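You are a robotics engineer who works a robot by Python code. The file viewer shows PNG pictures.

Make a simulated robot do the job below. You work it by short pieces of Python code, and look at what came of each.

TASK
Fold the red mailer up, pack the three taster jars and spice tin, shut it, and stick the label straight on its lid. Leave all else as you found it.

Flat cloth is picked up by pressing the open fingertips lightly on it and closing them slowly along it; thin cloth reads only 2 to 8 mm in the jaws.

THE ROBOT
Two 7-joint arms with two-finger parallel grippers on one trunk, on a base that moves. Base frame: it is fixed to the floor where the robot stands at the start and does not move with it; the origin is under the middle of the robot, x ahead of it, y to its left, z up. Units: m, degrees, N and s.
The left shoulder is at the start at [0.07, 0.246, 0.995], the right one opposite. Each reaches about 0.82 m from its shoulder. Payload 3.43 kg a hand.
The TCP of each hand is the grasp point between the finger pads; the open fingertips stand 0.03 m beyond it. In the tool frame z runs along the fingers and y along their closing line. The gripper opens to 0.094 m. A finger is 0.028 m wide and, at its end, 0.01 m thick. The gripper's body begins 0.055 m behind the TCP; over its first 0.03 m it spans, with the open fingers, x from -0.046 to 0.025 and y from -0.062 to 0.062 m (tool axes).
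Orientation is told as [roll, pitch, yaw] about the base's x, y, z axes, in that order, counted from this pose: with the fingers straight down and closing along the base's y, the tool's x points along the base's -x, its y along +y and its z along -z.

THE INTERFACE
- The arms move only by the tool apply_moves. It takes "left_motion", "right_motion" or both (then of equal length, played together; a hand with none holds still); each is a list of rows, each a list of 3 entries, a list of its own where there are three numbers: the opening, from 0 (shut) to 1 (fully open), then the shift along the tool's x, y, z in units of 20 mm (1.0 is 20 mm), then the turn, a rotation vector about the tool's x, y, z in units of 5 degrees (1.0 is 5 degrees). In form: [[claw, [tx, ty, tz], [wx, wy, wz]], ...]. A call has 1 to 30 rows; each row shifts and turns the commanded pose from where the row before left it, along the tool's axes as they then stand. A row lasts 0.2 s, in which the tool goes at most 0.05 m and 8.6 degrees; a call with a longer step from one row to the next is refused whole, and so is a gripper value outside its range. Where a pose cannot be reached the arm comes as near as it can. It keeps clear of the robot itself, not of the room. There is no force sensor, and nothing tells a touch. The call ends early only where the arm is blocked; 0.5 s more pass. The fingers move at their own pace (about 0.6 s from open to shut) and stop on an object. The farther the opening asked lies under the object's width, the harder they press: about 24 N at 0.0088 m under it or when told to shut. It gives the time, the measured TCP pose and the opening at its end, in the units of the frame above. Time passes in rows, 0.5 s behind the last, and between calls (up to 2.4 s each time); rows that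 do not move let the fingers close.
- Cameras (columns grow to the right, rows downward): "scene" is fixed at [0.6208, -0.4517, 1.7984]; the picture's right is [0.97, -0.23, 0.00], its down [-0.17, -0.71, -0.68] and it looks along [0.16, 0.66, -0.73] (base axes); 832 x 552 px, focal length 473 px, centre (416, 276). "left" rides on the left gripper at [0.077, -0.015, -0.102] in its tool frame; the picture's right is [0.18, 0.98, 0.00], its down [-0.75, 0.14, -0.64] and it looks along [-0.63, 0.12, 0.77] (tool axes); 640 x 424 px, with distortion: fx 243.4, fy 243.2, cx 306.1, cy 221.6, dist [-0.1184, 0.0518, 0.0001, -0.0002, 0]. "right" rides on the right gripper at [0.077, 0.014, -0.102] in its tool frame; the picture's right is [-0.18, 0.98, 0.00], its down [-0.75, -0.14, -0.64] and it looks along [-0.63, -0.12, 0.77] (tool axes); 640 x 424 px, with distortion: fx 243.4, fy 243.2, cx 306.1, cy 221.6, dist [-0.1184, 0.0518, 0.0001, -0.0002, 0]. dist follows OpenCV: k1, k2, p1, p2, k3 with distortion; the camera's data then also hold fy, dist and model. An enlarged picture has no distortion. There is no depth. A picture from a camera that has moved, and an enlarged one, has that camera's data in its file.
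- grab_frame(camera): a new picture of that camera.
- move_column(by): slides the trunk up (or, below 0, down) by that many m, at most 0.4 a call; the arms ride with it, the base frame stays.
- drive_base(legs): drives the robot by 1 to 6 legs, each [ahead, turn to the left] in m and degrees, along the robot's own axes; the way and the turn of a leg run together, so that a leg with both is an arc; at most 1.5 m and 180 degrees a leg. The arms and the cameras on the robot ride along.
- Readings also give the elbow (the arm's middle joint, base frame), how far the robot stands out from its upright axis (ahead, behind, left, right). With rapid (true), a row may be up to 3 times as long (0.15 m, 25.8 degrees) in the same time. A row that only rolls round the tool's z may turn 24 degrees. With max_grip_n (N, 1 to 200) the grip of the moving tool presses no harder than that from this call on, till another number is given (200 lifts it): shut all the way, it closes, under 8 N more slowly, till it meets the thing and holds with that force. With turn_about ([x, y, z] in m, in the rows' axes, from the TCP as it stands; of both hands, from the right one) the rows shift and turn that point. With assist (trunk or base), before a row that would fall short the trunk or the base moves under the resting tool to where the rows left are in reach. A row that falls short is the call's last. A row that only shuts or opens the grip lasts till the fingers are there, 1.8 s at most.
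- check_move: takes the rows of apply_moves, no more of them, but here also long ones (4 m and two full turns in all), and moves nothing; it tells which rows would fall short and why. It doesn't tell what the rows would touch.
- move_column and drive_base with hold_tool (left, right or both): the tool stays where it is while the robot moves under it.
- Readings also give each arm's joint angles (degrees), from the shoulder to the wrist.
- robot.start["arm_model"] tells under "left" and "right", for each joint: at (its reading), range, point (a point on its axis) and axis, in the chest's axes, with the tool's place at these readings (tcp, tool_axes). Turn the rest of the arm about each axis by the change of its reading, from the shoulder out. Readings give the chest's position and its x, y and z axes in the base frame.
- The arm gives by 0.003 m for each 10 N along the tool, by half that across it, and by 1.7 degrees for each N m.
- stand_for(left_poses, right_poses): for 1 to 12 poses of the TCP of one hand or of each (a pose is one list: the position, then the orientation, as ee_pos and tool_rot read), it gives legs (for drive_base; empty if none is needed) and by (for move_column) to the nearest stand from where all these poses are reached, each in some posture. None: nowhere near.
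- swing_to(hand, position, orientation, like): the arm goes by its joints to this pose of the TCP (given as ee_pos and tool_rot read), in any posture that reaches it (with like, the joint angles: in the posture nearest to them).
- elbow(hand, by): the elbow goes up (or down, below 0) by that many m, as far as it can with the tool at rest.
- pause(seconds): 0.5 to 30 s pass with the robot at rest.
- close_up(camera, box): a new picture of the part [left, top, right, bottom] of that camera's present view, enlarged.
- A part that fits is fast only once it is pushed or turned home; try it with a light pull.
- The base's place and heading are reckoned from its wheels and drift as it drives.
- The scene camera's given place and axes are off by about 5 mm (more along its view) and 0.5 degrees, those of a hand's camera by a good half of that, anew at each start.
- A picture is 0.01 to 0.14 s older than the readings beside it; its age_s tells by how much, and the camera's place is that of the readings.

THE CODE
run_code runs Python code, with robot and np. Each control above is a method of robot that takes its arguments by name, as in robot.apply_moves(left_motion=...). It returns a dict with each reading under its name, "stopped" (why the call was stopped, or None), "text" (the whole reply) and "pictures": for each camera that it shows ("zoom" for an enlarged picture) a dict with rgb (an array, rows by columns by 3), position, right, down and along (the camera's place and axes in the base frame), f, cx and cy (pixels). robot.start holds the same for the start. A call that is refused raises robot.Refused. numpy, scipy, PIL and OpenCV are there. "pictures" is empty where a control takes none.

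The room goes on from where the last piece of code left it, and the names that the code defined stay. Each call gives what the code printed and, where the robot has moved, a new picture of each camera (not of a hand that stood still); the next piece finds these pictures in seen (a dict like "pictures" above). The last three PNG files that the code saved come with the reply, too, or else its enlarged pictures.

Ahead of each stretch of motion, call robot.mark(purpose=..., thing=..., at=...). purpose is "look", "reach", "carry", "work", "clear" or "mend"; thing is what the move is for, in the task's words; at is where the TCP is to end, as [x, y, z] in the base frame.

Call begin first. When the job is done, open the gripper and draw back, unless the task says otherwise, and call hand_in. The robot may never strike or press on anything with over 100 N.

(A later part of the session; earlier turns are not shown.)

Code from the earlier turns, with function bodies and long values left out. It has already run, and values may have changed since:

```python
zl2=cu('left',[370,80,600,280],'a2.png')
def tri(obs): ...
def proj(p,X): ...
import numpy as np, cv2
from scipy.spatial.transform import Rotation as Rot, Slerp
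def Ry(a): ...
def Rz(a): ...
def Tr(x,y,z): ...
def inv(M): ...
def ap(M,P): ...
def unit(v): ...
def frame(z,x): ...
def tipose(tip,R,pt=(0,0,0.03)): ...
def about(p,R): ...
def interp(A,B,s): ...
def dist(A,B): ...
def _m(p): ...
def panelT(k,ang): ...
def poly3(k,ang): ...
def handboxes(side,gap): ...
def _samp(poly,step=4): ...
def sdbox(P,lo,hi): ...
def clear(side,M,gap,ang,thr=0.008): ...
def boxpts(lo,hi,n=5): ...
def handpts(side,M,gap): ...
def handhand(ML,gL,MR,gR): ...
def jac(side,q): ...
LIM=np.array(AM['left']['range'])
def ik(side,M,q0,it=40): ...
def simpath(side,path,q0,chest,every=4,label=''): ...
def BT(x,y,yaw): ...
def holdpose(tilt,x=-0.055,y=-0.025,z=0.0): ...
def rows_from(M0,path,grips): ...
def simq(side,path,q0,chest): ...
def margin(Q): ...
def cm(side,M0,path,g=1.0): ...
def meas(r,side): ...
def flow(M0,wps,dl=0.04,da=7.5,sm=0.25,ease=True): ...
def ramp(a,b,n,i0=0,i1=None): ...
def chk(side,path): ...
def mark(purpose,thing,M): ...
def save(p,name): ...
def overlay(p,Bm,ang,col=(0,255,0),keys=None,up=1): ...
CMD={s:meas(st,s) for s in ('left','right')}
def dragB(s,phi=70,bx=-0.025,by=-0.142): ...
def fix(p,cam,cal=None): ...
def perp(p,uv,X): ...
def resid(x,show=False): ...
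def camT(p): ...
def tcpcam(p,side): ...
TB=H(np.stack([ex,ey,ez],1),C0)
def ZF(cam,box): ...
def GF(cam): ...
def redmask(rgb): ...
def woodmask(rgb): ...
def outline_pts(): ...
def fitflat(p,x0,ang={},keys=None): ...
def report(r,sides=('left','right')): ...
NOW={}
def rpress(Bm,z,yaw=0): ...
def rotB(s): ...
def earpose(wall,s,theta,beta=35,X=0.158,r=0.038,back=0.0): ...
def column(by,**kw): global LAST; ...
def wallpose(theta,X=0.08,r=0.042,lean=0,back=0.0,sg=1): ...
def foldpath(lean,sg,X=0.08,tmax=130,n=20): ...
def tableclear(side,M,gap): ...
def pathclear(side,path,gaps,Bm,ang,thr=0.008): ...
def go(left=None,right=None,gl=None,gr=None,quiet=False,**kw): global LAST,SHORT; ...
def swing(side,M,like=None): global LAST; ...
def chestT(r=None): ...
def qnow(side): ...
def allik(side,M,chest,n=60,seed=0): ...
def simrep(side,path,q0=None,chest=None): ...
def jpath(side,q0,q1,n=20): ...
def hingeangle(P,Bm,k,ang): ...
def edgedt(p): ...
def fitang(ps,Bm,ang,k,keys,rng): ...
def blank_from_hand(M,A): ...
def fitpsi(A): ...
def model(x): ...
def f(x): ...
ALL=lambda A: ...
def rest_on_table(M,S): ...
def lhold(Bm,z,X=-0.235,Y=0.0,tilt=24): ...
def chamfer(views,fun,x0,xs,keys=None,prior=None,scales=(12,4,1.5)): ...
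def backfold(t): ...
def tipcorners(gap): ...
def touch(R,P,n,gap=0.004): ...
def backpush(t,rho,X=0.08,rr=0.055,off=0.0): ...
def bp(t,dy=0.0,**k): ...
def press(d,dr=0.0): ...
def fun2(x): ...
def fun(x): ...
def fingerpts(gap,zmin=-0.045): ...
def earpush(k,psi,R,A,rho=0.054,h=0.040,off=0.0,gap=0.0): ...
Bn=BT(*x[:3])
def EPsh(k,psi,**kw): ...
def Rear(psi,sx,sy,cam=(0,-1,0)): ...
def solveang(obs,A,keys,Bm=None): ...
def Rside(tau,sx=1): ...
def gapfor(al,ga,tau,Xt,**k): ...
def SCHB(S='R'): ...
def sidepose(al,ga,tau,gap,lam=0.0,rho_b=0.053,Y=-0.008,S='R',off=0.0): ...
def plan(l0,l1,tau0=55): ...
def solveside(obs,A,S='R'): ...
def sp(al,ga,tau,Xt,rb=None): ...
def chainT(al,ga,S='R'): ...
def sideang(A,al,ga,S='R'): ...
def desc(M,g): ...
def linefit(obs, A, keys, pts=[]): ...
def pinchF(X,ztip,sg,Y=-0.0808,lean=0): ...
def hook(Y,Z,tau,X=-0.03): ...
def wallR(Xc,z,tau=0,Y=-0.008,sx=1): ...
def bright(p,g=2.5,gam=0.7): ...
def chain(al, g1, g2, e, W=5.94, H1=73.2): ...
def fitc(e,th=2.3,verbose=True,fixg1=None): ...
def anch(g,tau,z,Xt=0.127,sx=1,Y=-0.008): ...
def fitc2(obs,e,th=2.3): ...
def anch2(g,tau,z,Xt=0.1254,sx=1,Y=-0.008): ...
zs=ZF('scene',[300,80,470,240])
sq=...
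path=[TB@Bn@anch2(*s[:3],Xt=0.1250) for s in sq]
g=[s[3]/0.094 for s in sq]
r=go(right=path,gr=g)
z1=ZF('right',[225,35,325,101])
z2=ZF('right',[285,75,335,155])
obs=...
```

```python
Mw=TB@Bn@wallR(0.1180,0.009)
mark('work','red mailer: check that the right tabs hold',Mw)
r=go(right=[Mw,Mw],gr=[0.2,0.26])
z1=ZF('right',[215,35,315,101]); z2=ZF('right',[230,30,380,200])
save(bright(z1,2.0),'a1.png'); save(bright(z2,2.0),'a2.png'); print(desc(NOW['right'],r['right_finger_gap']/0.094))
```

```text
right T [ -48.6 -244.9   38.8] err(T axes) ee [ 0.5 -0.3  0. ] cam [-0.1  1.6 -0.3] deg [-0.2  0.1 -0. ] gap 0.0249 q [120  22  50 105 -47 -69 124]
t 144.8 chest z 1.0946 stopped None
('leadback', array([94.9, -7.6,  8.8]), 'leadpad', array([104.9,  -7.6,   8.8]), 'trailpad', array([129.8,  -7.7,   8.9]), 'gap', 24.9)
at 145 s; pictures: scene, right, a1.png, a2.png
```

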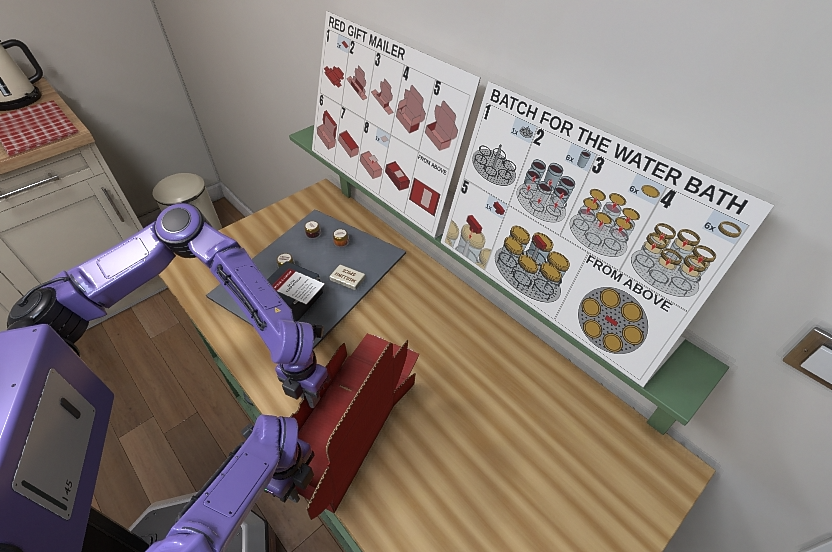

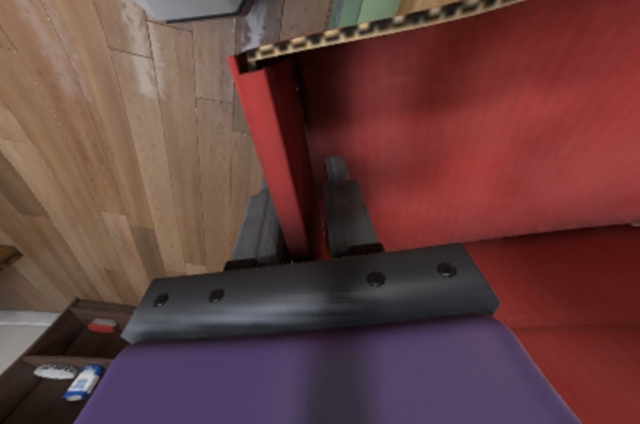

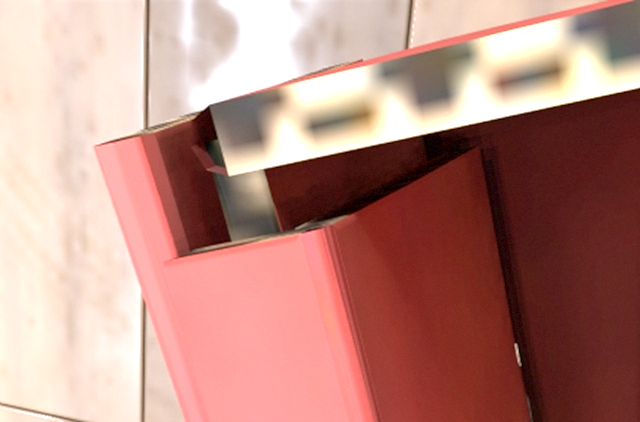

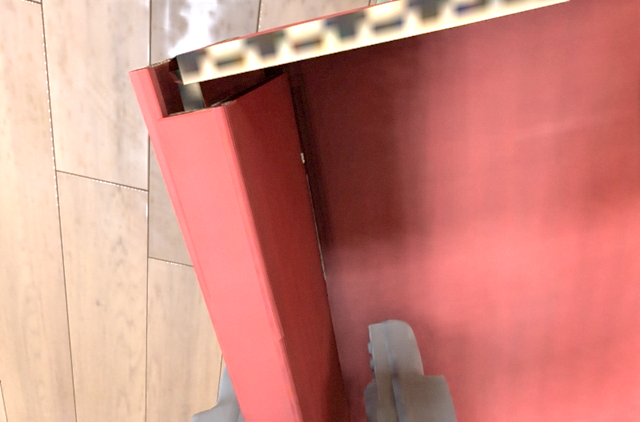

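```python
obs=[(z1,'o',(195.88,-80.1,1),(95,147),3),(z1,'s',(195.88,-76.2,1),(165,262),5),(z1,'s',(201.82,-76.2,1),(299,234),3),(z1,'i',(201.82,-76.2,1),(339,224),3),(z1,'i',(273.05,-73.2,1),(480,148),2),(z1,'f',(119.7,-152.35,0),(228,176),3),(z1,'f',(119.7,-152.35,1),(210,105),3)]
for e,th in ((1.15,2.3),): fitc2(obs,e,th)
z2=ZF('right',[285,80,325,150]); save(bright(z2,2.5),'a2.png')
z3=ZF('left',[330,30,580,150]); save(bright(z3,1.2),'a3.png')
```

```text
e 1.15 v [89.7 87.  92.2 -2.2 -0.8  2.  90.1] cost 7.2 tab inner face [116.9   0.   -1.8] res [ 1.6  0.7 -1.5  0.6  0.8  0.  -1.2 -0.2 -0.3 -1.4  0.3  0.2 -0.5 -0.2]
at 145 s; pictures: a2.png, a3.png
```

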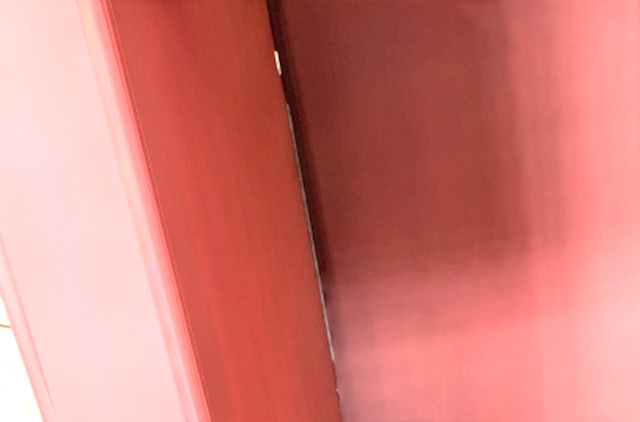

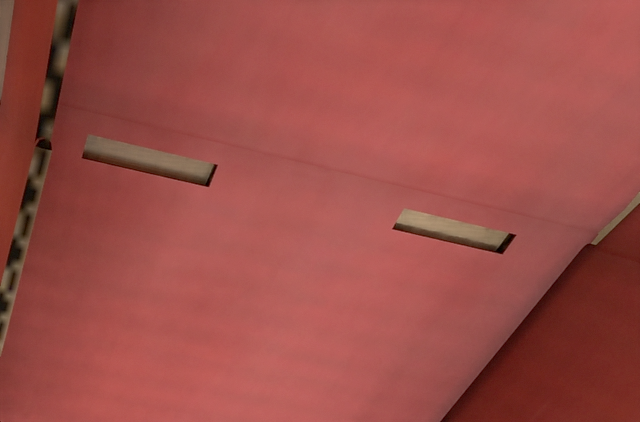

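```python
def chainfix():
    pass
Bn=Bn@Tr(-0.0015,0,0); Bi=inv(TB@Bn)
Acur=dict(front=88,back=86.5,lid=1.5,feR=90,beR=90,outR=90,strR=88,inR=92,beL=-12,feL=0)
Gw=wallR(0.1197,0.009)     # right hand in box frame
B2=BT(0.0,-0.120,0)
def boxpath(B0,B1,lift=0.02):
    mid=interp(B0,B1,0.5); mid[0,3]+=0.02; mid[2,3]+=lift
    a=interp(B0,B1,0.1); a[2,3]+=lift; b=interp(B0,B1,0.92); b[2,3]+=lift
    return flow(TB@B0@Gw,[TB@m@Gw for m in (a,mid,b,B1)],dl=0.03,da=6.5,sm=0.1)
pr_=boxpath(Bn,B2); print(len(pr_)); Q=simrep('right',pr_)
for m in pr_:
    Bm=inv(TB)@m@inv(Gw); print(np.round(ap(Bm,[(-0.276,-0.073,0),(-0.276,0.073,0),(-0.194,-0.085,0.07)])*1000).tolist())
print(np.round(inv(TB)@CMD['left'],3))
```

```text
12
right sim err 0.0000 margin [ 50  42  80  40 117  72  51] end [ 97  19  67  54 -45 -92  31] max step 9.0
[[-266.0, 87.0, 9.0], [-134.0, 150.0, 9.0], [-242.0, 8.0, 79.0]]
[[-279.0, 68.0, 20.0], [-155.0, 144.0, 20.0], [-247.0, -8.0, 90.0]]
[[-288.0, 48.0, 20.0], [-172.0, 136.0, 20.0], [-248.0, -25.0, 90.0]]
[[-293.0, 24.0, 20.0], [-188.0, 124.0, 20.0], [-245.0, -44.0, 90.0]]
[[-295.0, -3.0, 20.0], [-201.0, 108.0, 20.0], [-240.0, -65.0, 90.0]]
[[-294.0, -32.0, 20.0], [-213.0, 89.0, 20.0], [-233.0, -88.0, 90.0]]
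[[-300.0, -60.0, 20.0], [-232.0, 69.0, 20.0], [-233.0, -109.0, 90.0]]
[[-303.0, -89.0, 20.0], [-249.0, 47.0, 20.0], [-231.0, -130.0, 90.0]]
[[-301.0, -118.0, 20.0], [-262.0, 22.0, 20.0], [-225.0, -152.0, 90.0]]
[[-295.0, -149.0, 20.0], [-271.0, -5.0, 20.0], [-216.0, -174.0, 90.0]]
[[-284.0, -179.0, 11.0], [-276.0, -33.0, 11.0], [-202.0, -195.0, 81.0]]
[[-276.0, -193.0, 0.0], [-276.0, -47.0, 0.0], [-194.0, -205.0, 70.0]]
[[-0.376  0.927  0.    -0.177]
 [ 0.927  0.376  0.    -0.122]
 [ 0.     0.    -1.     0.06 ]
 [ 0.     0.     0.     1.   ]]
at 145 s; pictures: none, as the robot has not moved
```

```python
zm=ZF('scene',[200,200,420,346]); save(zm,'a1.png'); zd=ZF('scene',[250,245,350,320]); save(zd,'a2.png')
for nm in ('smat','sd','zl2'):
    p=globals()[nm]; print(nm,np.round(ap(inv(TB),p['position']),3),p['f'])
save(zl2,'a3.png')
```

```text
smat [ 0.358 -0.288  0.976] 2176.9
sd [ 0.358 -0.288  0.976] 1632.7
zl2 [-0.328 -0.189  0.336] 481.0
at 145 s; pictures: a1.png, a2.png, a3.png
```

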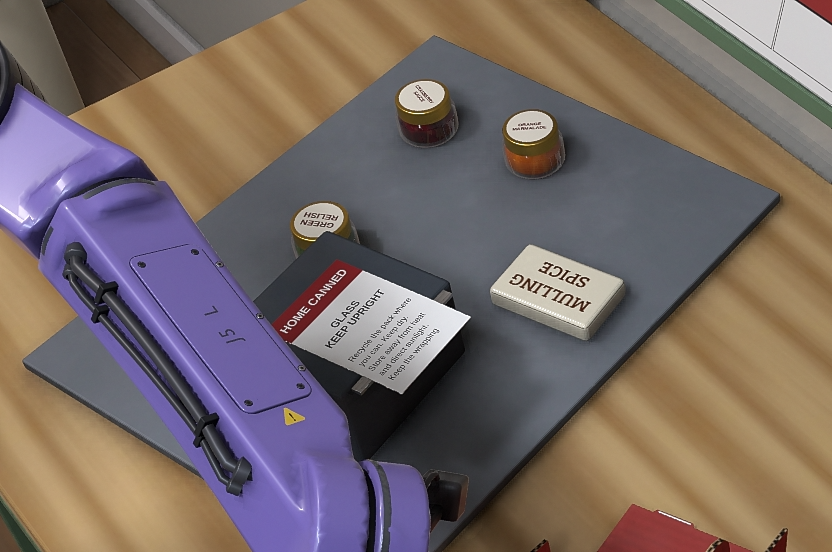

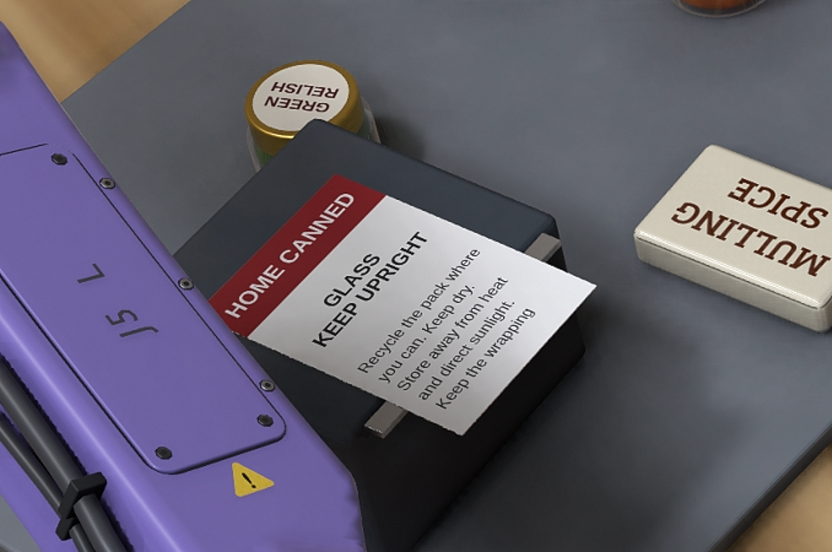

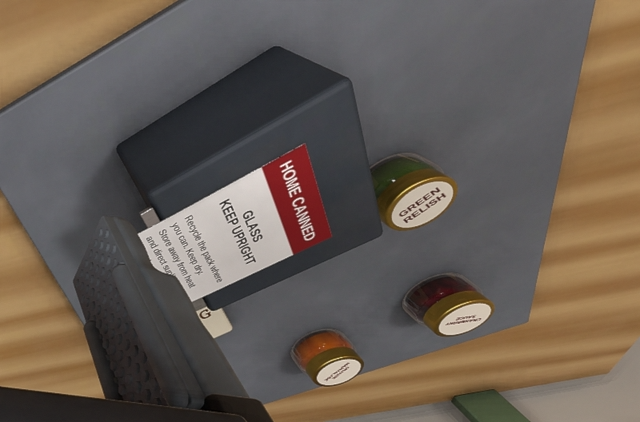

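```python
Ti=inv(TB)
print(np.round(ap(Ti,zd['position']),3))
def T3(*a):
    r=tri(*a); return r
def rayT(p,uv):
    if 'dist' in p and p.get('dist') is not None and np.any(p['dist']):
        K=np.array([[p['f'],0,p['cx']],[0,p.get('fy',p['f']),p['cy']],[0,0,1]]); x,y=cv2.undistortPoints(np.array([[uv]],float),K,np.array(p['dist'],float))[0,0]
    else: x,y=(uv[0]-p['cx'])/p['f'],(uv[1]-p['cy'])/p['f']
    d=np.array(p['along'])+x*np.array(p['right'])+y*np.array(p['down']); return ap(Ti,p['position']),Ti[:3,:3]@unit(d)
def triT(*obs):
    A=np.zeros((3,3)); b=np.zeros(3); L=[]
    for p,uv in obs:
        o,d=rayT(p,uv); M=np.eye(3)-np.outer(d,d); A+=M; b+=M@o; L.append((o,M))
    x=np.linalg.solve(A,b); return x,max(np.linalg.norm(M@(x-o)) for o,M in L)
def onzT(p,uv,z):
    o,d=rayT(p,uv); return o+d*(z-o[2])/d[2]
for nm,a,b in [('lab top right',(338,175),(332,238)),('band right',(386,195),(293,257)),('band left',(246,340),(262,168)),('disp back right',(316,121),(383,237))]:
    x,e=triT((zd,a),(zl2,b)); print(nm,np.round(x*1000,1),round(e*1000,1))
```

```text
[ 0.353 -0.287  0.971]
lab top right [-501.2   37.6   85. ] 0.3
band right [-479.1   43.7   87.2] 0.4
band left [-454.7  -27.2   87.2] 0.4
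disp back right [-530.9   46.7   84.3] 0.1
at 145 s; pictures: none, as the robot has not moved
```

```python
labc=[onzT(zd,uv,0.087) for uv in [(338,175),(597,287),(461,435),(246,340),(386,195)]]
print(np.round(np.array(labc)*1000,1))
print('disp',np.round([onzT(zd,(553,217),0.084),onzT(zl2,(353,82),0.084),onzT(zl2,(148,192),0.084),onzT(zl2,(213,309),0.084)],3))
DH=np.degrees(np.arctan2(*(labc[1]-labc[0])[[1,0]])); print(DH)
DISP=BT(-0.462,0.010,17.5)   # dispenser frame in table
OBS={'disp':(DISP,(-0.062,-0.058,0),(0.052,0.058,0.085)),'label':(DISP,(-0.035,-0.04,0.083),(0.085,0.04,0.09))}
def obsclear(side,M,gap):
    best=(9,'','')
    for n,P in handpts(side,Ti@M,gap).items():
        for k,(T,lo,hi) in OBS.items():
            d=sdbox(ap(inv(T),P),lo,hi).min()
            if d<best[0]: best=(round(float(d),3),n,k)
    return best
def EP(k,psi,Bm,A,**kw): return TB@Bm@earpush(k,psi,Rear(psi,-1,1 if k[0]=='b' else -1),A,**kw)
A2=dict(Acur,front=86.5,back=86.5)
ps_b=[-12,0,15,30,45,60,75,90,105,120,135,147,157]
Pb=[EP('beL',p_,B2,A2) for p_ in ps_b]
Pf=[EP('feL',p_,B2,A2) for p_ in ps_b[1:]]
for p_,m in zip(ps_b,Pb): print('b',p_,[(a,b,float(c)) for a,b,c in clear('left',inv(TB@B2)@m,0.0,dict(A2,beL=p_),0.012) if b!='beL'],obsclear('left',m,0),handhand(m,0,TB@B2@Gw,0.013))
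for p_,m in zip(ps_b[1:],Pf): print('f',p_,[(a,b,float(c)) for a,b,c in clear('left',inv(TB@B2)@m,0.0,dict(A2,beL=83,feL=p_),0.012) if b!='feL'],handhand(m,0,TB@B2@Gw,0.013))
```

```text
[[-499.6   37.    87. ]
 [-393.5   73.3   87. ]
 [-369.9    2.7   87. ]
 [-454.4  -27.5   87. ]
 [-479.8   44.1   87. ]]
disp [[-0.434  0.082  0.084]
 [-0.496 -0.06   0.084]
 [-0.396 -0.029  0.084]
 [-0.433  0.077  0.084]]
18.92431442821085
b -12 [] (0.063, 'upper', 'label') (np.float64(0.2368), 'tip-', 'body')
b 0 [] (0.06, 'upper', 'label') (np.float64(0.2384), 'tip-', 'body')
b 15 [] (0.06, 'upper', 'label') (np.float64(0.2381), 'tip-', 'body')
b 30 [] (0.063, 'upper', 'label') (np.float64(0.2349), 'tip-', 'body')
b 45 [('body', 'duL', 6.8)] (0.07, 'upper', 'label') (np.float64(0.2285), 'tip-', 'body')
b 60 [('body', 'duL', 2.9)] (0.084, 'upper', 'label') (np.float64(0.2184), 'tip-', 'body')
b 75 [('upper', 'duL', 6.9)] (0.104, 'upper', 'label') (np.float64(0.2047), 'tip-', 'body')
b 90 [] (0.128, 'upper', 'label') (np.float64(0.1884), 'tip-', 'body')
b 105 [] (0.149, 'upper', 'label') (np.float64(0.1743), 'body', 'body')
b 120 [] (0.168, 'upper', 'label') (np.float64(0.1566), 'body', 'body')
b 135 [] (0.185, 'upper', 'label') (np.float64(0.1386), 'body', 'body')
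b 147 [] (0.197, 'body', 'label') (np.float64(0.1254), 'body', 'body')
b 157 [] (0.2, 'body', 'label') (np.float64(0.1186), 'body', 'body')
f 0 [] (np.float64(0.1821), 'body', 'body')
f 15 [] (np.float64(0.1858), 'body', 'body')
f 30 [] (np.float64(0.1867), 'body', 'body')
f 45 [] (np.float64(0.1831), 'body', 'body')
f 60 [] (np.float64(0.1754), 'body', 'body')
f 75 [] (np.float64(0.1634), 'body', 'body')
f 90 [] (np.float64(0.1483), 'body', 'body')
f 105 [] (np.float64(0.1367), 'body', 'body')
f 120 [] (np.float64(0.1242), 'body', 'body')
f 135 [] (np.float64(0.1112), 'body', 'body')
f 147 [] (np.float64(0.1012), 'body', 'body')
f 157 [] (np.float64(0.0939), 'body', 'body')
at 145 s; pictures: none, as the robot has not moved
```

```python
def Rear(psi,sx,sy,cam=(0,-1,0)):
    if sy>0: z=(-sx*np.interp(psi,[0,45,65,85,145],[0.76,0.82,0.82,0.70,0.40]),np.interp(psi,[0,40,145],[-0.12,0.0,0.33]),-0.78)
    else: z=(-sx*np.interp(psi,[0,90],[0.04,0.15]),np.interp(psi,[0,145],[0.0,-0.1]),-0.95)
    return frame(z,cam)
Pb=[EP('beL',p_,B2,A2) for p_ in ps_b]
for p_,m in zip(ps_b,Pb): print(p_,[(a,b,float(c)) for a,b,c in clear('left',inv(TB@B2)@m,0.0,dict(A2,beL=p_),0.014) if b!='beL'],obsclear('left',m,0)[0],end=' | ')
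Lapp=EP('beL',-12,B2,A2,off=0.014)
L0=CMD['left']; Lup=Tr(0,0,0.085)@L0
def Rt(head,tilt_dir=None,tilt=0):
    R=frame((0,0,-1),(np.cos(np.radians(head)),np.sin(np.radians(head)),0))
    if tilt: 
        ax=np.array([np.sin(np.radians(tilt_dir)),-np.cos(np.radians(tilt_dir)),0]); R=Rot.from_rotvec(np.radians(tilt)*ax).as_matrix()@R
    return R
W1=TB@tipose((-0.235,-0.125,0.150),Rt(150)); W2=TB@tipose((-0.275,-0.07,0.16),Rt(215,0,15)); W3=TB@Tr(-0.075,0.005,0.05)@Ti@Lapp
pl_=flow(L0,[Lup,W1,W2,W3,Lapp],dl=0.04,da=8.3,sm=0.12)
print(len(pl_)); simrep('left',pl_+Pb)
# timeline
Gp=[TB@Bn@wallR(0.1197,0.009,2),TB@Bn@wallR(0.1197,0.009,2),TB@Bn@wallR(0.1197,0.009,1),TB@Bn@Gw]
gR=[0.16,0.06,0,0]
pr_=boxpath(Bn,B2)
LL=[L0]*4+pl_; gL=[0,0,0.15,0.3]+ramp(0.3,0.0,len(pl_),5,9)
RR=Gp+[Gp[-1]]*3+pr_
n=max(len(LL),len(RR)); RR+= [RR[-1]]*(n-len(RR)); gR+= [0]*(n-len(gR))
for i in range(n):
    Bm=Ti@RR[i]@inv(Gw) if i>3 else Bn
    c=clear('left',inv(TB@Bm)@LL[i],gL[i]*0.094,A2,0.02)
    print(i,np.round(ap(Ti@LL[i],(0,0,0.03))*1000),round(np.degrees(np.arctan2(Bm[1,0],Bm[0,0]))),sorted([(float(d),a,b) for a,b,d in c])[:2],obsclear('left',LL[i],gL[i]*0.094))
```

```text
-12 [] 0.061 | 0 [] 0.058 | 15 [] 0.054 | 30 [] 0.054 | 45 [] 0.057 | 60 [('body', 'duL', 8.2)] 0.069 | 75 [] 0.091 | 90 [] 0.117 | 105 [] 0.14 | 120 [] 0.161 | 135 [] 0.183 | 147 [] 0.197 | 157 [] 0.2 | 25
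left sim err 0.0001 margin [ 29  10  78  32 115  66  95] end [139 -13  18  99 -20  -6  77] max step 12.0
0 [-177. -122.   30.] -68 [(-3.5, 'fin-', 'front'), (-2.5, 'tip-', 'front')] (0.138, 'cam', 'label')
1 [-177. -122.   30.] -68 [(-3.5, 'fin-', 'front'), (-2.5, 'tip-', 'front')] (0.138, 'cam', 'label')
2 [-177. -122.   30.] -68 [(3.6, 'fin-', 'front'), (4.3, 'tip-', 'front')] (0.138, 'cam', 'label')
3 [-177. -122.   30.] -68 [(10.6, 'fin-', 'front'), (11.4, 'tip-', 'front')] (0.138, 'cam', 'label')
4 [-177. -122.   50.] -68 [(10.6, 'tip-', 'front'), (12.9, 'fin-', 'front')] (0.148, 'cam', 'label')
5 [-177. -122.   90.] -68 [] (0.173, 'cam', 'label')
6 [-184. -122.  119.] -68 [] (0.188, 'cam', 'label')
7 [-197. -123.  127.] -65 [] (0.186, 'cam', 'label')
8 [-209. -124.  134.] -59 [] (0.189, 'cam', 'label')
9 [-222. -124.  142.] -52 [] (0.184, 'tip+', 'label')
10 [-234. -124.  149.] -46 [] (0.175, 'tip+', 'label')
11 [-240. -119.  151.] -40 [] (0.168, 'tip+', 'label')
12 [-245. -112.  152.] -34 [] (0.161, 'tip+', 'label')
13 [-250. -106.  153.] -28 [] (0.154, 'tip+', 'label')
14 [-255.  -99.  155.] -22 [] (0.147, 'tip+', 'label')
15 [-260.  -92.  156.] -15 [] (0.14, 'tip+', 'label')
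16 [-264.  -85.  157.] -9 [] (0.134, 'tip+', 'label')
17 [-269.  -78.  159.] -3 [] (0.128, 'tip+', 'label')
18 [-274.  -70.  159.] 0 [] (0.122, 'tip+', 'label')
19 [-271.  -61.  150.] 0 [] (0.116, 'tip+', 'label')
20 [-266.  -51.  140.] 0 [] (0.109, 'body', 'label')
21 [-261.  -40.  130.] 0 [] (0.091, 'body', 'label')
22 [-257.  -30.  120.] 0 [] (0.075, 'body', 'label')
23 [-252.  -19.  111.] 0 [] (0.059, 'body', 'label')
24 [-247.   -7.  101.] 0 [] (0.045, 'body', 'label')
25 [-243.    4.   91.] 0 [] (0.035, 'body', 'label')
26 [-215.    8.   70.] 0 [] (0.038, 'body', 'label')
27 [-182.    5.   48.] 0 [(13.9, 'tip+', 'beL'), (14.4, 'tip-', 'beL')] (0.055, 'upper', 'label')
28 [-166.    4.   37.] 0 [(15.0, 'tip+', 'beL'), (15.5, 'fin+', 'beL')] (0.063, 'upper', 'label')
at 145 s; pictures: none, as the robot has not moved
```

```python
def Lside(al,ga,tau,Xt,rho,gap=None):
    "left wall: leading fingertip touches the inner panel at rho; trailing pad tip at |X|=Xt"
    ab=al+ga
    rb=rho if ab<180-tau else rho+0.010
    g=gapfor(al,ga,tau,Xt,rho_b=rb,S='L') if gap is None else gap
    return sidepose(al,ga,tau,g,rho_b=rb,S='L'),g
SL=[(0,0,55,None,0.058,0),(6,2,54,None,0.058,0),(13,4,52,None,0.058,0),(21,7,49,None,0.058,0),(30,10,45,None,0.058,0),(40,13,41,None,0.058,0.005),(51,16,37,None,0.058,0.012),(62,19,33,None,0.058,0.02),(73,22,30,None,0.058,0.03),(83,25,28,None,0.058,0.04),(90,28,27,None,0.058,0.048),
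    (91,40,26,None,0.057,0.056),(91,53,24,None,0.056,0.064),(91,66,22,0.136,0.055,None),(91,79,19,0.131,0.047,None),(90.5,92,16,0.128,0.048,None),(90,105,13,0.127,0.050,None),(90,118,9,0.1265,0.053,None),(90,130,5,0.1265,0.056,None),(90,141,1,0.1265,0.059,None),(90,151,-2,0.129,0.062,None),(90,159,-4,0.1305,0.064,None)]
PL=[]
for s in SL:
    M,g=Lside(*s); PL.append((M,g))
    print(s[:3],'gap',round(g*1000),'leadback',np.round(ap(M,(0,-g/2-0.01,0.03))*1000),'leadpad',np.round(ap(M,(0,-g/2,0.03))*1000),'trail',np.round(ap(M,(0,g/2,0.03))*1000),[(a,b,float(c)) for a,b,c in clear('left',M,g,sideang(dict(A2,feL=88,beL=88),s[0],s[1],'L'),0.006) if not(a=='tip-' and b=='inL')],obsclear('left',TB@B2@M,g)[0],round(float(tableclear('left',TB@B2@M,g)[0]),3))
Pf=[EP('feL',p_,B2,A2) for p_ in ps_b[1:]]
allp=pl_+flow(Lapp,Pb,dl=0.02,sm=0)
for tgt in [[Pb[7]],[Tr(0,0,0.05)@Pb[7],Tr(0,0,0.05)@Pf[0],Pf[0]],Pf[1:],[Pf[5]],[TB@B2@Tr(-0.05,0,0.045)@PL[0][0]],[TB@B2@Tr(0,0,0.04)@PL[0][0]],[TB@B2@m for m,g in PL[4:]]]:
    allp+=flow(allp[-1],tgt,dl=0.03,sm=0)
Q=simrep('left',allp); print(np.round(Q[::4]).astype(int)); print(LIM)
```

```text
(0, 0, 55) gap 0 leadback [-262.   -8.  -10.] leadpad [-268.   -8.  -18.] trail [-268.   -8.  -18.] [] 0.023 -0.021
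(6, 2, 54) gap 0 leadback [-261.   -8.    8.] leadpad [-267.   -8.    0.] trail [-267.   -8.    0.] [] 0.028 -0.006
(13, 4, 52) gap 0 leadback [-258.   -8.   29.] leadpad [-264.   -8.   21.] trail [-264.   -8.   21.] [] 0.03 0.015
(21, 7, 49) gap 0 leadback [-250.   -8.   52.] leadpad [-257.   -8.   44.] trail [-257.   -8.   44.] [] 0.039 0.038
(30, 10, 45) gap 0 leadback [-237.   -8.   75.] leadpad [-244.   -8.   68.] trail [-244.   -8.   68.] [] 0.059 0.063
(40, 13, 41) gap 5 leadback [-219.   -8.   97.] leadpad [-227.   -8.   90.] trail [-230.   -8.   87.] [] 0.087 0.082
(51, 16, 37) gap 12 leadback [-196.   -8.  115.] leadpad [-204.   -8.  109.] trail [-214.   -8.  102.] [] 0.111 0.097
(62, 19, 33) gap 20 leadback [-169.   -8.  127.] leadpad [-178.   -8.  122.] trail [-195.   -8.  111.] [] 0.136 0.107
(73, 22, 30) gap 30 leadback [-141.   -8.  134.] leadpad [-150.   -8.  129.] trail [-176.   -8.  114.] [] 0.158 0.111
(83, 25, 28) gap 40 leadback [-114.   -8.  134.] leadpad [-123.   -8.  130.] trail [-158.   -8.  111.] [] 0.177 0.108
(90, 28, 27) gap 48 leadback [-95.  -8. 131.] leadpad [-104.   -8.  126.] trail [-147.   -8.  104.] [] 0.188 0.102
(91, 40, 26) gap 56 leadback [-82.  -8. 122.] leadpad [-91.  -8. 118.] trail [-141.   -8.   93.] [] 0.193 0.091
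(91, 53, 24) gap 64 leadback [-73.  -8. 112.] leadpad [-82.  -8. 108.] trail [-141.   -8.   82.] [] 0.196 0.079
(91, 66, 22) gap 65 leadback [-66.  -8. 100.] leadpad [-76.  -8.  96.] trail [-136.   -8.   72.] [] 0.2 0.07
(91, 79, 19) gap 65 leadback [-60.  -8.  89.] leadpad [-70.  -8.  85.] trail [-131.   -8.   64.] [] 0.207 0.063
(90.5, 92, 16) gap 62 leadback [-58.  -8.  77.] leadpad [-68.  -8.  74.] trail [-128.   -8.   57.] [('tip+', 'feL', 5.7), ('tip+', 'outL', 5.8)] 0.211 0.056
(90, 105, 13) gap 61 leadback [-58.  -8.  65.] leadpad [-68.  -8.  62.] trail [-127.   -8.   49.] [('tip+', 'feL', 4.7), ('tip+', 'beL', 5.3), ('tip+', 'outL', 4.4)] 0.214 0.048
(90, 118, 9) gap 58 leadback [-59.  -8.  52.] leadpad [-69.  -8.  50.] trail [-126.   -8.   41.] [('tip+', 'feL', 4.3), ('tip+', 'beL', 4.7), ('tip+', 'outL', 3.8)] 0.218 0.041
(90, 130, 5) gap 54 leadback [-62.  -8.  40.] leadpad [-72.  -8.  39.] trail [-126.   -8.   34.] [('tip+', 'feL', 4.2), ('tip+', 'beL', 4.5), ('tip+', 'outL', 3.9)] 0.221 0.035
(90, 141, 1) gap 49 leadback [-68.  -8.  29.] leadpad [-78.  -8.  29.] trail [-126.   -8.   28.] [('tip+', 'feL', 4.2), ('fin+', 'feL', 4.7), ('tip+', 'beL', 4.3), ('fin+', 'beL', 5.6), ('tip+', 'outL', 3.9), ('fin+', 'outL', 4.4), ('fin+', 'strL', 4.6)] 0.223 0.029
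(90, 151, -2) gap 44 leadback [-75.  -8.  20.] leadpad [-85.  -8.  20.] trail [-129.   -8.   21.] [('tip+', 'feL', 5.7), ('fin+', 'feL', 5.4), ('tip+', 'outL', 5.4), ('fin+', 'outL', 4.5), ('fin+', 'strL', 4.5)] 0.222 0.021
(90, 159, -4) gap 39 leadback [-82.  -8.  13.] leadpad [-92.  -8.  14.] trail [-130.   -8.   17.] [('fin+', 'feL', 5.3), ('tip+', 'outL', 5.8), ('fin+', 'outL', 3.9), ('fin+', 'strL', 3.9)] 0.221 0.015
left sim err 0.0002 margin [  0   5  78  15 115  66  84] end [130 -18  18  78  11 -62  75] max step 28.0
[[108  31  68  96 -49 -91 -41]
 [122  36  65 101 -36 -97 -21]
 [130  42  58 105 -33 -93   4]
 [135  49  52 106 -34 -85  26]
 [133  54  48 102 -33 -74  40]
 [121  57  49  93 -23 -60  43]
 [106  44  53  82 -17 -45  40]
 [119  49  41 105 -33 -23  48]
 [138  10  22 111 -31   2  67]
 [139  -8  19 102 -22  -4  74]
 [137  22  25 112 -34  -2  63]
 [149  11  28 115 -20 -29  77]
 [148  -1  32 113 -11 -46  87]
 [139   5  29 103 -13 -47  79]
 [129  -1  35  85  -7 -55  81]
 [137   5  30 100 -12 -48  79]
 [144  36  18 124 -30 -18  57]
 [170  74 -19 128 -14 -22   6]
 [143  65  11 127 -16 -13  15]
 [154  27  18 120   0 -24  41]
 [142   2  25  99   7 -36  57]
 [130 -18  18  78  11 -62  75]]
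[[ -66.  170.]
 [ -23.  147.]
 [-147.  147.]
 [   2.  144.]
 [-164.  164.]
 [-164.  164.]
 [-172.  172.]]
at 145 s; pictures: none, as the robot has not moved
```

```python
mark('carry','red mailer: turn it to work on its left end',RR[-1])
k=26
r=go(left=LL[:k+1],gl=gL[:k+1],right=RR[:k+1],gr=gR[:k+1])
Bn_old=Bn; Bn=B2.copy(); Bi=inv(TB@Bn)
zT=ZF('scene',[290,320,520,500]); pl=GF('left')
save(overlay(zT,TB@Bn,A2),'a1.png'); save(overlay(pl,TB@Bn,A2,up=2),'a2.png')
```

```text
left T [-235.4   11.    92.5] err(T axes) ee [-0.1 -0.6  0.4] cam [1.5 0.5 1. ] deg [-0.3 -0.1 -0.1] gap 0.0001 q [113  52  51  87 -17 -51  42]
right T [ 120.4 -128.    39.3] err(T axes) ee [ 1.  -1.1  0.8] cam [0.4 0.8 0. ] deg [-0.2 -0.  -0.2] gap 0.0135 q [ 97  19  66  54 -44 -92  31]
t 150.8 chest z 1.0923 stopped None
at 151 s; pictures: scene, right, left, a1.png, a2.png
```

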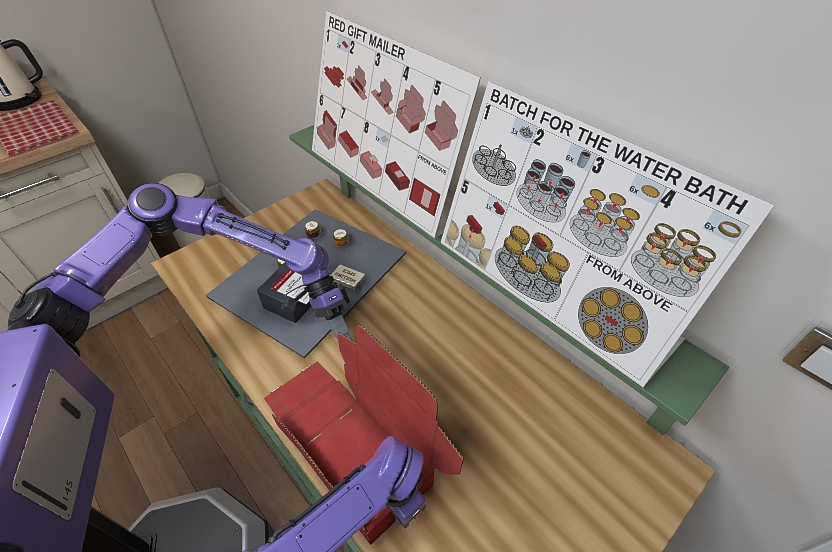

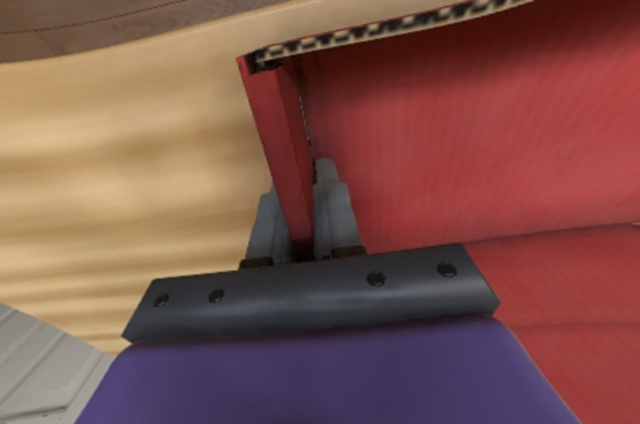

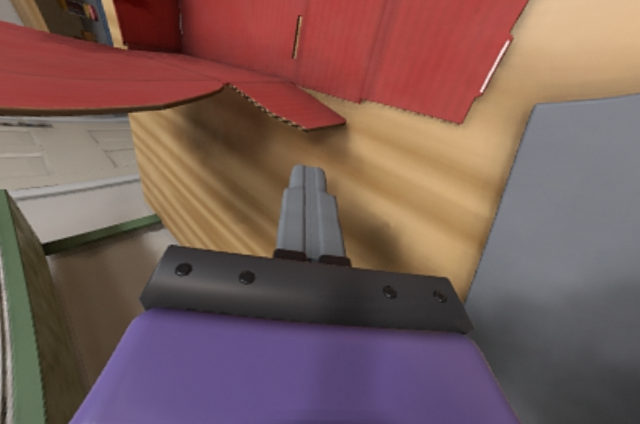

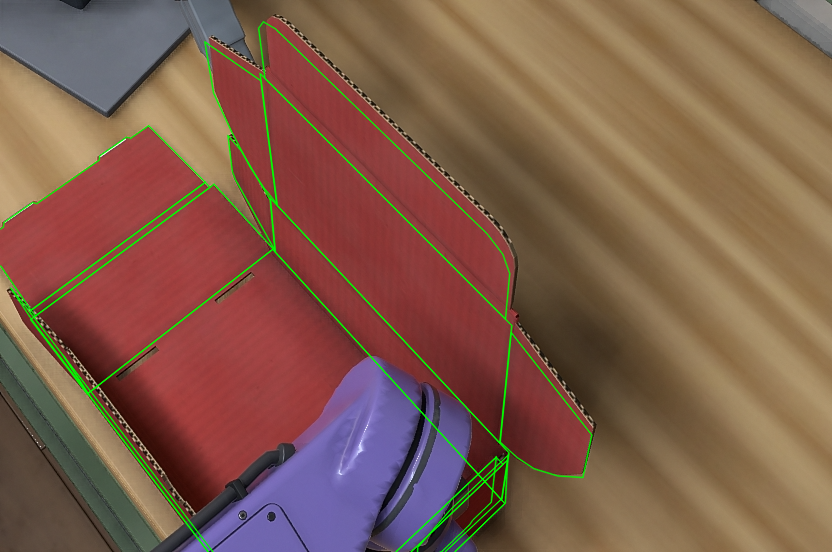

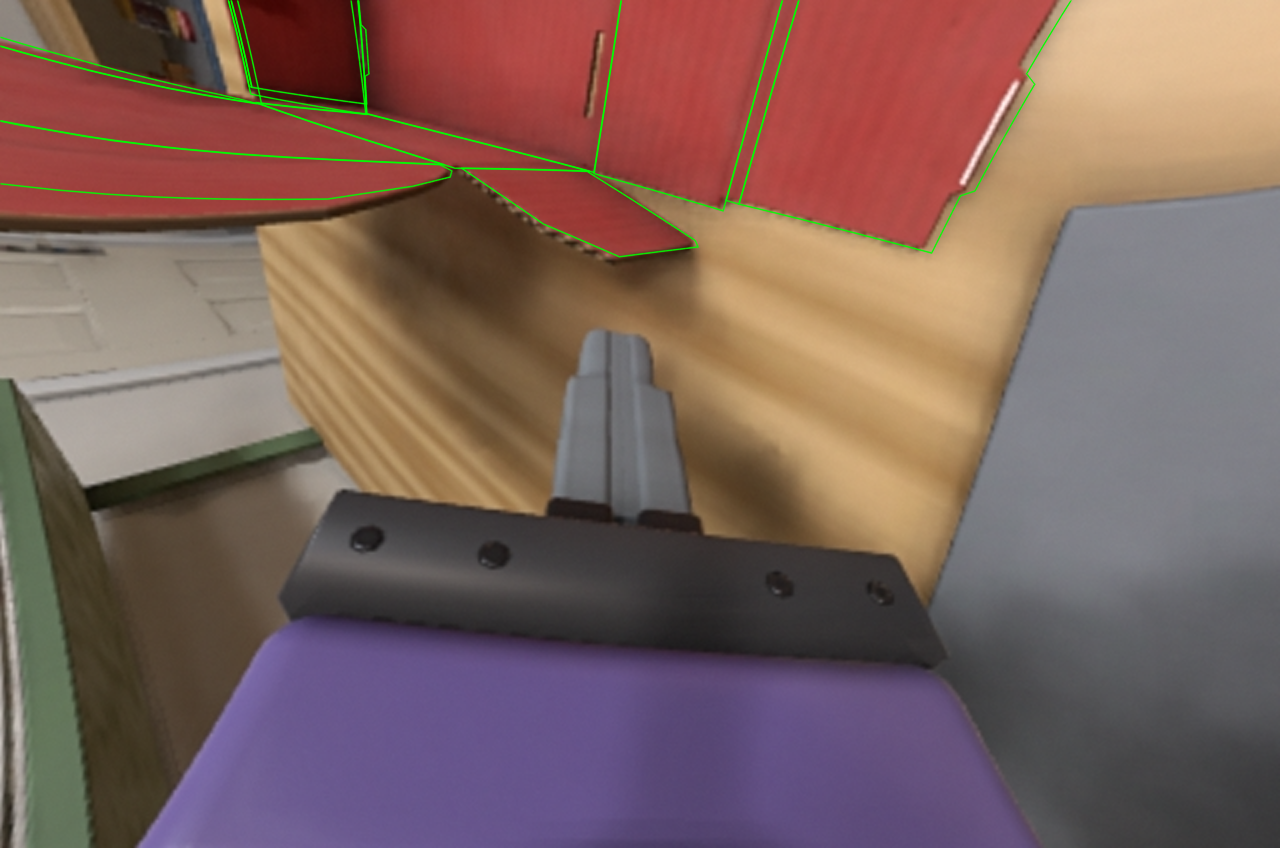

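```python
zl=ZF('left',[110,0,220,73]); save(bright(zl,2.2),'a1.png')
zr=ZF('right',[230,30,380,200]); save(bright(zr,2.0),'a2.png')
```

```text
at 151 s; pictures: a1.png, a2.png
```

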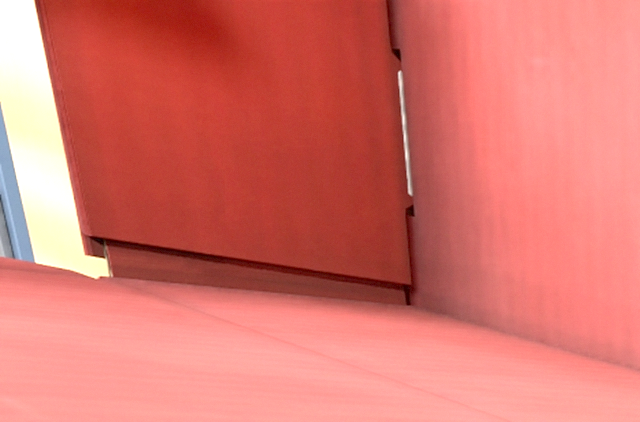

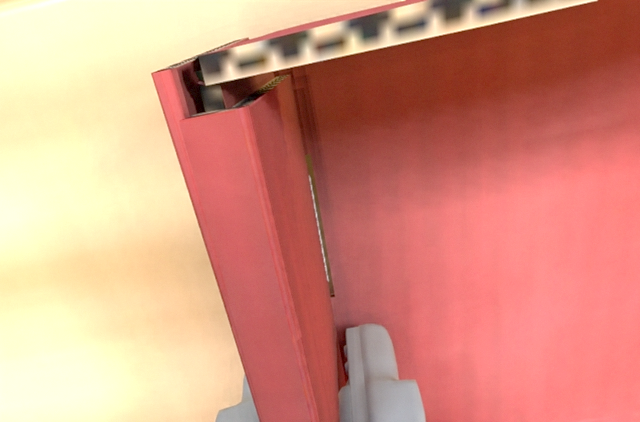

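```python
zl=ZF('left',[158,4,208,56]); save(bright(zl,2.2),'a1.png'); print(zl['f'],np.round(ap(Bi,zl['position']),3))
zt=ZF('left',[470,25,530,105]); save(zt,'a2.png')
z1=ZF('right',[225,35,325,101]); save(bright(z1,2.0),'a3.png')
```

```text
1781.8 [-0.302  0.063  0.184]
at 151 s; pictures: a1.png, a2.png, a3.png
```

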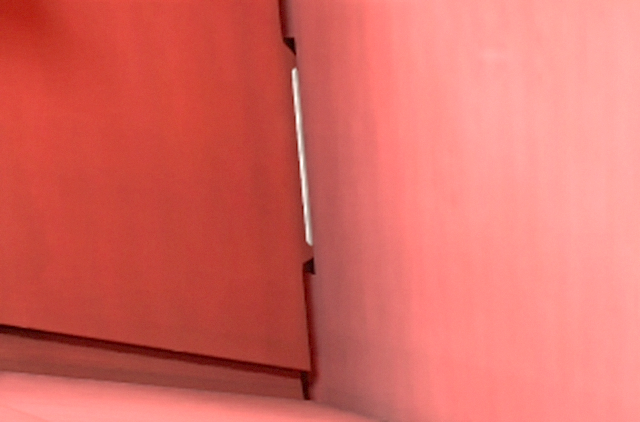

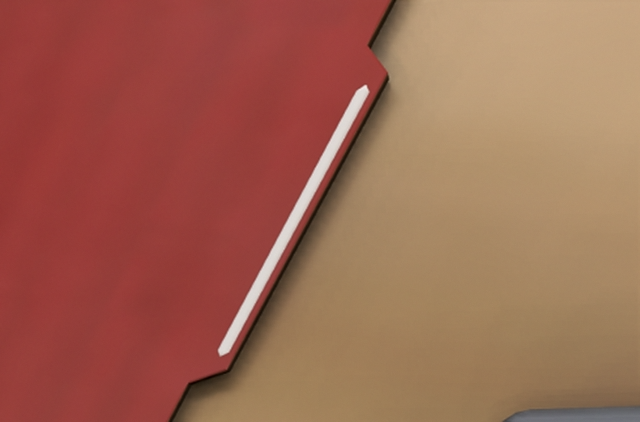

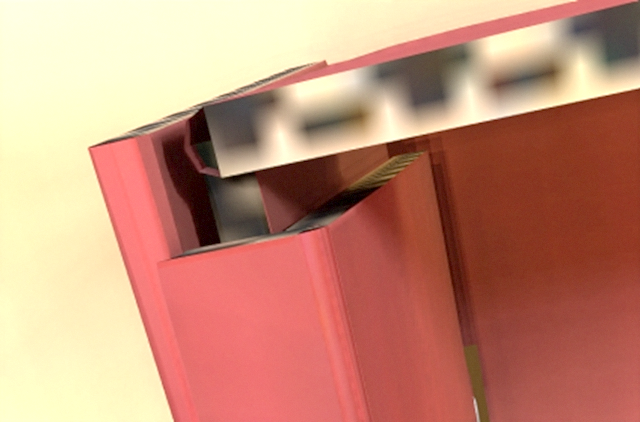

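```python
P0=np.array([0.1155,0.0564,0.0]); u0=proj(zl,ap(TB@Bn,P0))[0]
for d in ((0,0,0.001),(-0.001,0,0),(0,-0.001,0)): print(d,np.round(proj(zl,ap(TB@Bn,P0+d))[0]-u0,2))
print(u0)
pts=[onzT(zt,uv,0) for uv in [(371,47),(388,76),(229,369),(189,384),(364,90),(223,352),(355,95),(368,97)]]
print(np.round(ap(inv(Bn),pts)*1000,1))
obs=[(z1,'o',(195.88,-80.1,1),(89,148),3),(z1,'s',(195.88,-76.2,1),(160,262),5),(z1,'s',(201.82,-76.2,1),(297,234),3),(z1,'i',(201.82,-76.2,1),(331,227),3),(z1,'i',(273.05,-73.2,1),(427,153),2),(z1,'f',(119.7,-152.35,0),(220,178),3),(z1,'f',(119.7,-152.35,1),(202,107),3)]
fitc2(obs,1.15,2.3)
```

```text
(0, 0, 0.001) [-5.65 -1.39]
(-0.001, 0, 0) [2.47 0.5 ]
(0, -0.001, 0) [-0.56 -6.85]
[324.9288 270.8046]
[[-271.2   26.5    0. ]
 [-273.9   28.6    0. ]
 [-273.9   55.1    0. ]
 [-270.8   57.2    0. ]
 [-272.5   29.8    0. ]
 [-272.5   53.6    0. ]
 [-272.    30.3    0. ]
 [-273.2   30.4    0. ]]
e 1.15 v [89.8 89.7 90.7 -0.7 -0.1  2.2 90.1] cost 7.7 tab inner face [118.3   0.   -2.1] res [ 1.6  1.3 -1.6  1.1  0.2  0.2 -0.5 -1.  -0.4 -1.8  0.2  0.2 -0.2 -0.2]
at 151 s; pictures: none, as the robot has not moved
```

```python
Bn=B2@Tr(0.001,0,0); Bi=inv(TB@Bn)
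A2=dict(A2,back=85.5,front=85.5)
ps_b=[-12,0,15,30,45,60,75,90,105,120,135,147,159]
Pb=[EP('beL',p_,Bn,A2) for p_ in ps_b]
Lapp=EP('beL',-12,Bn,A2,off=0.012)
p1=flow(CMD['left'],[Lapp],dl=0.03,ease=False)
p2=flow(Lapp,Pb,dl=0.017,da=6,sm=0)
p3=[EP('beL',p_,Bn,A2) for p_ in (145,128,110,92,78)]
path=p1+p2+p3; print(len(p1),len(p2),len(p3))
Q=simrep('left',path)
for i,m in enumerate(p1): print(i,[(a,b,float(c)) for a,b,c in clear('left',Bi@m,0.0,A2,0.014)])
HR=TB@B2@about((0.1197,0,0),Ry(-0.8))@Tr(0,0,-0.002)@Gw
print(np.round(ap(inv(TB@B2)@HR@inv(Gw),(-0.12,0,0)),4))
```

```text
3 13 5
left sim err 0.0002 margin [ 29  10  94  32 126 116  95] end [132  30  28 112 -37  -4  59] max step 12.0
0 []
1 [('tip+', 'beL', 12.3), ('tip-', 'beL', 12.6)]
2 [('tip+', 'beL', 13.0), ('fin+', 'beL', 13.4), ('tip-', 'beL', 13.8)]
[-0.1199 -0.     -0.0053]
at 151 s; pictures: none, as the robot has not moved
```

```python
mark('work','red mailer: back-left ear',Pb[-1])
r=go(left=path,gl=0.0,right=[interp(CMD['right'],HR,0.5),HR])
zT=ZF('scene',[290,340,400,450]); pl=GF('left')
A3=dict(A2,beL=80)
save(overlay(zT,TB@Bn,A3,keys=['beL','feL','base','outL','inL']),'a1.png'); save(overlay(pl,TB@Bn,A3,keys=['beL','feL','base','outL','inL'],up=2),'a2.png')
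```

```text
left T [-162.8  -91.5   65.6] err(T axes) ee [-0.2 -0.8  0.3] cam [-0.4 -0.9  0. ] deg [ 0.1  0.1 -0.1] gap 0.0001 q [131  30  27 112 -35  -3  56]
right T [ 118.7 -127.7   38.8] err(T axes) ee [-0.2  0.1  2.6] cam [-0.7  0.5  1.3] deg [ 0.1  0.1 -0.3] gap 0.0135 q [ 97  19  66  55 -45 -91  31]
t 155.6 chest z 1.0966 stopped None
at 156 s; pictures: scene, left, a1.png, a2.png
```

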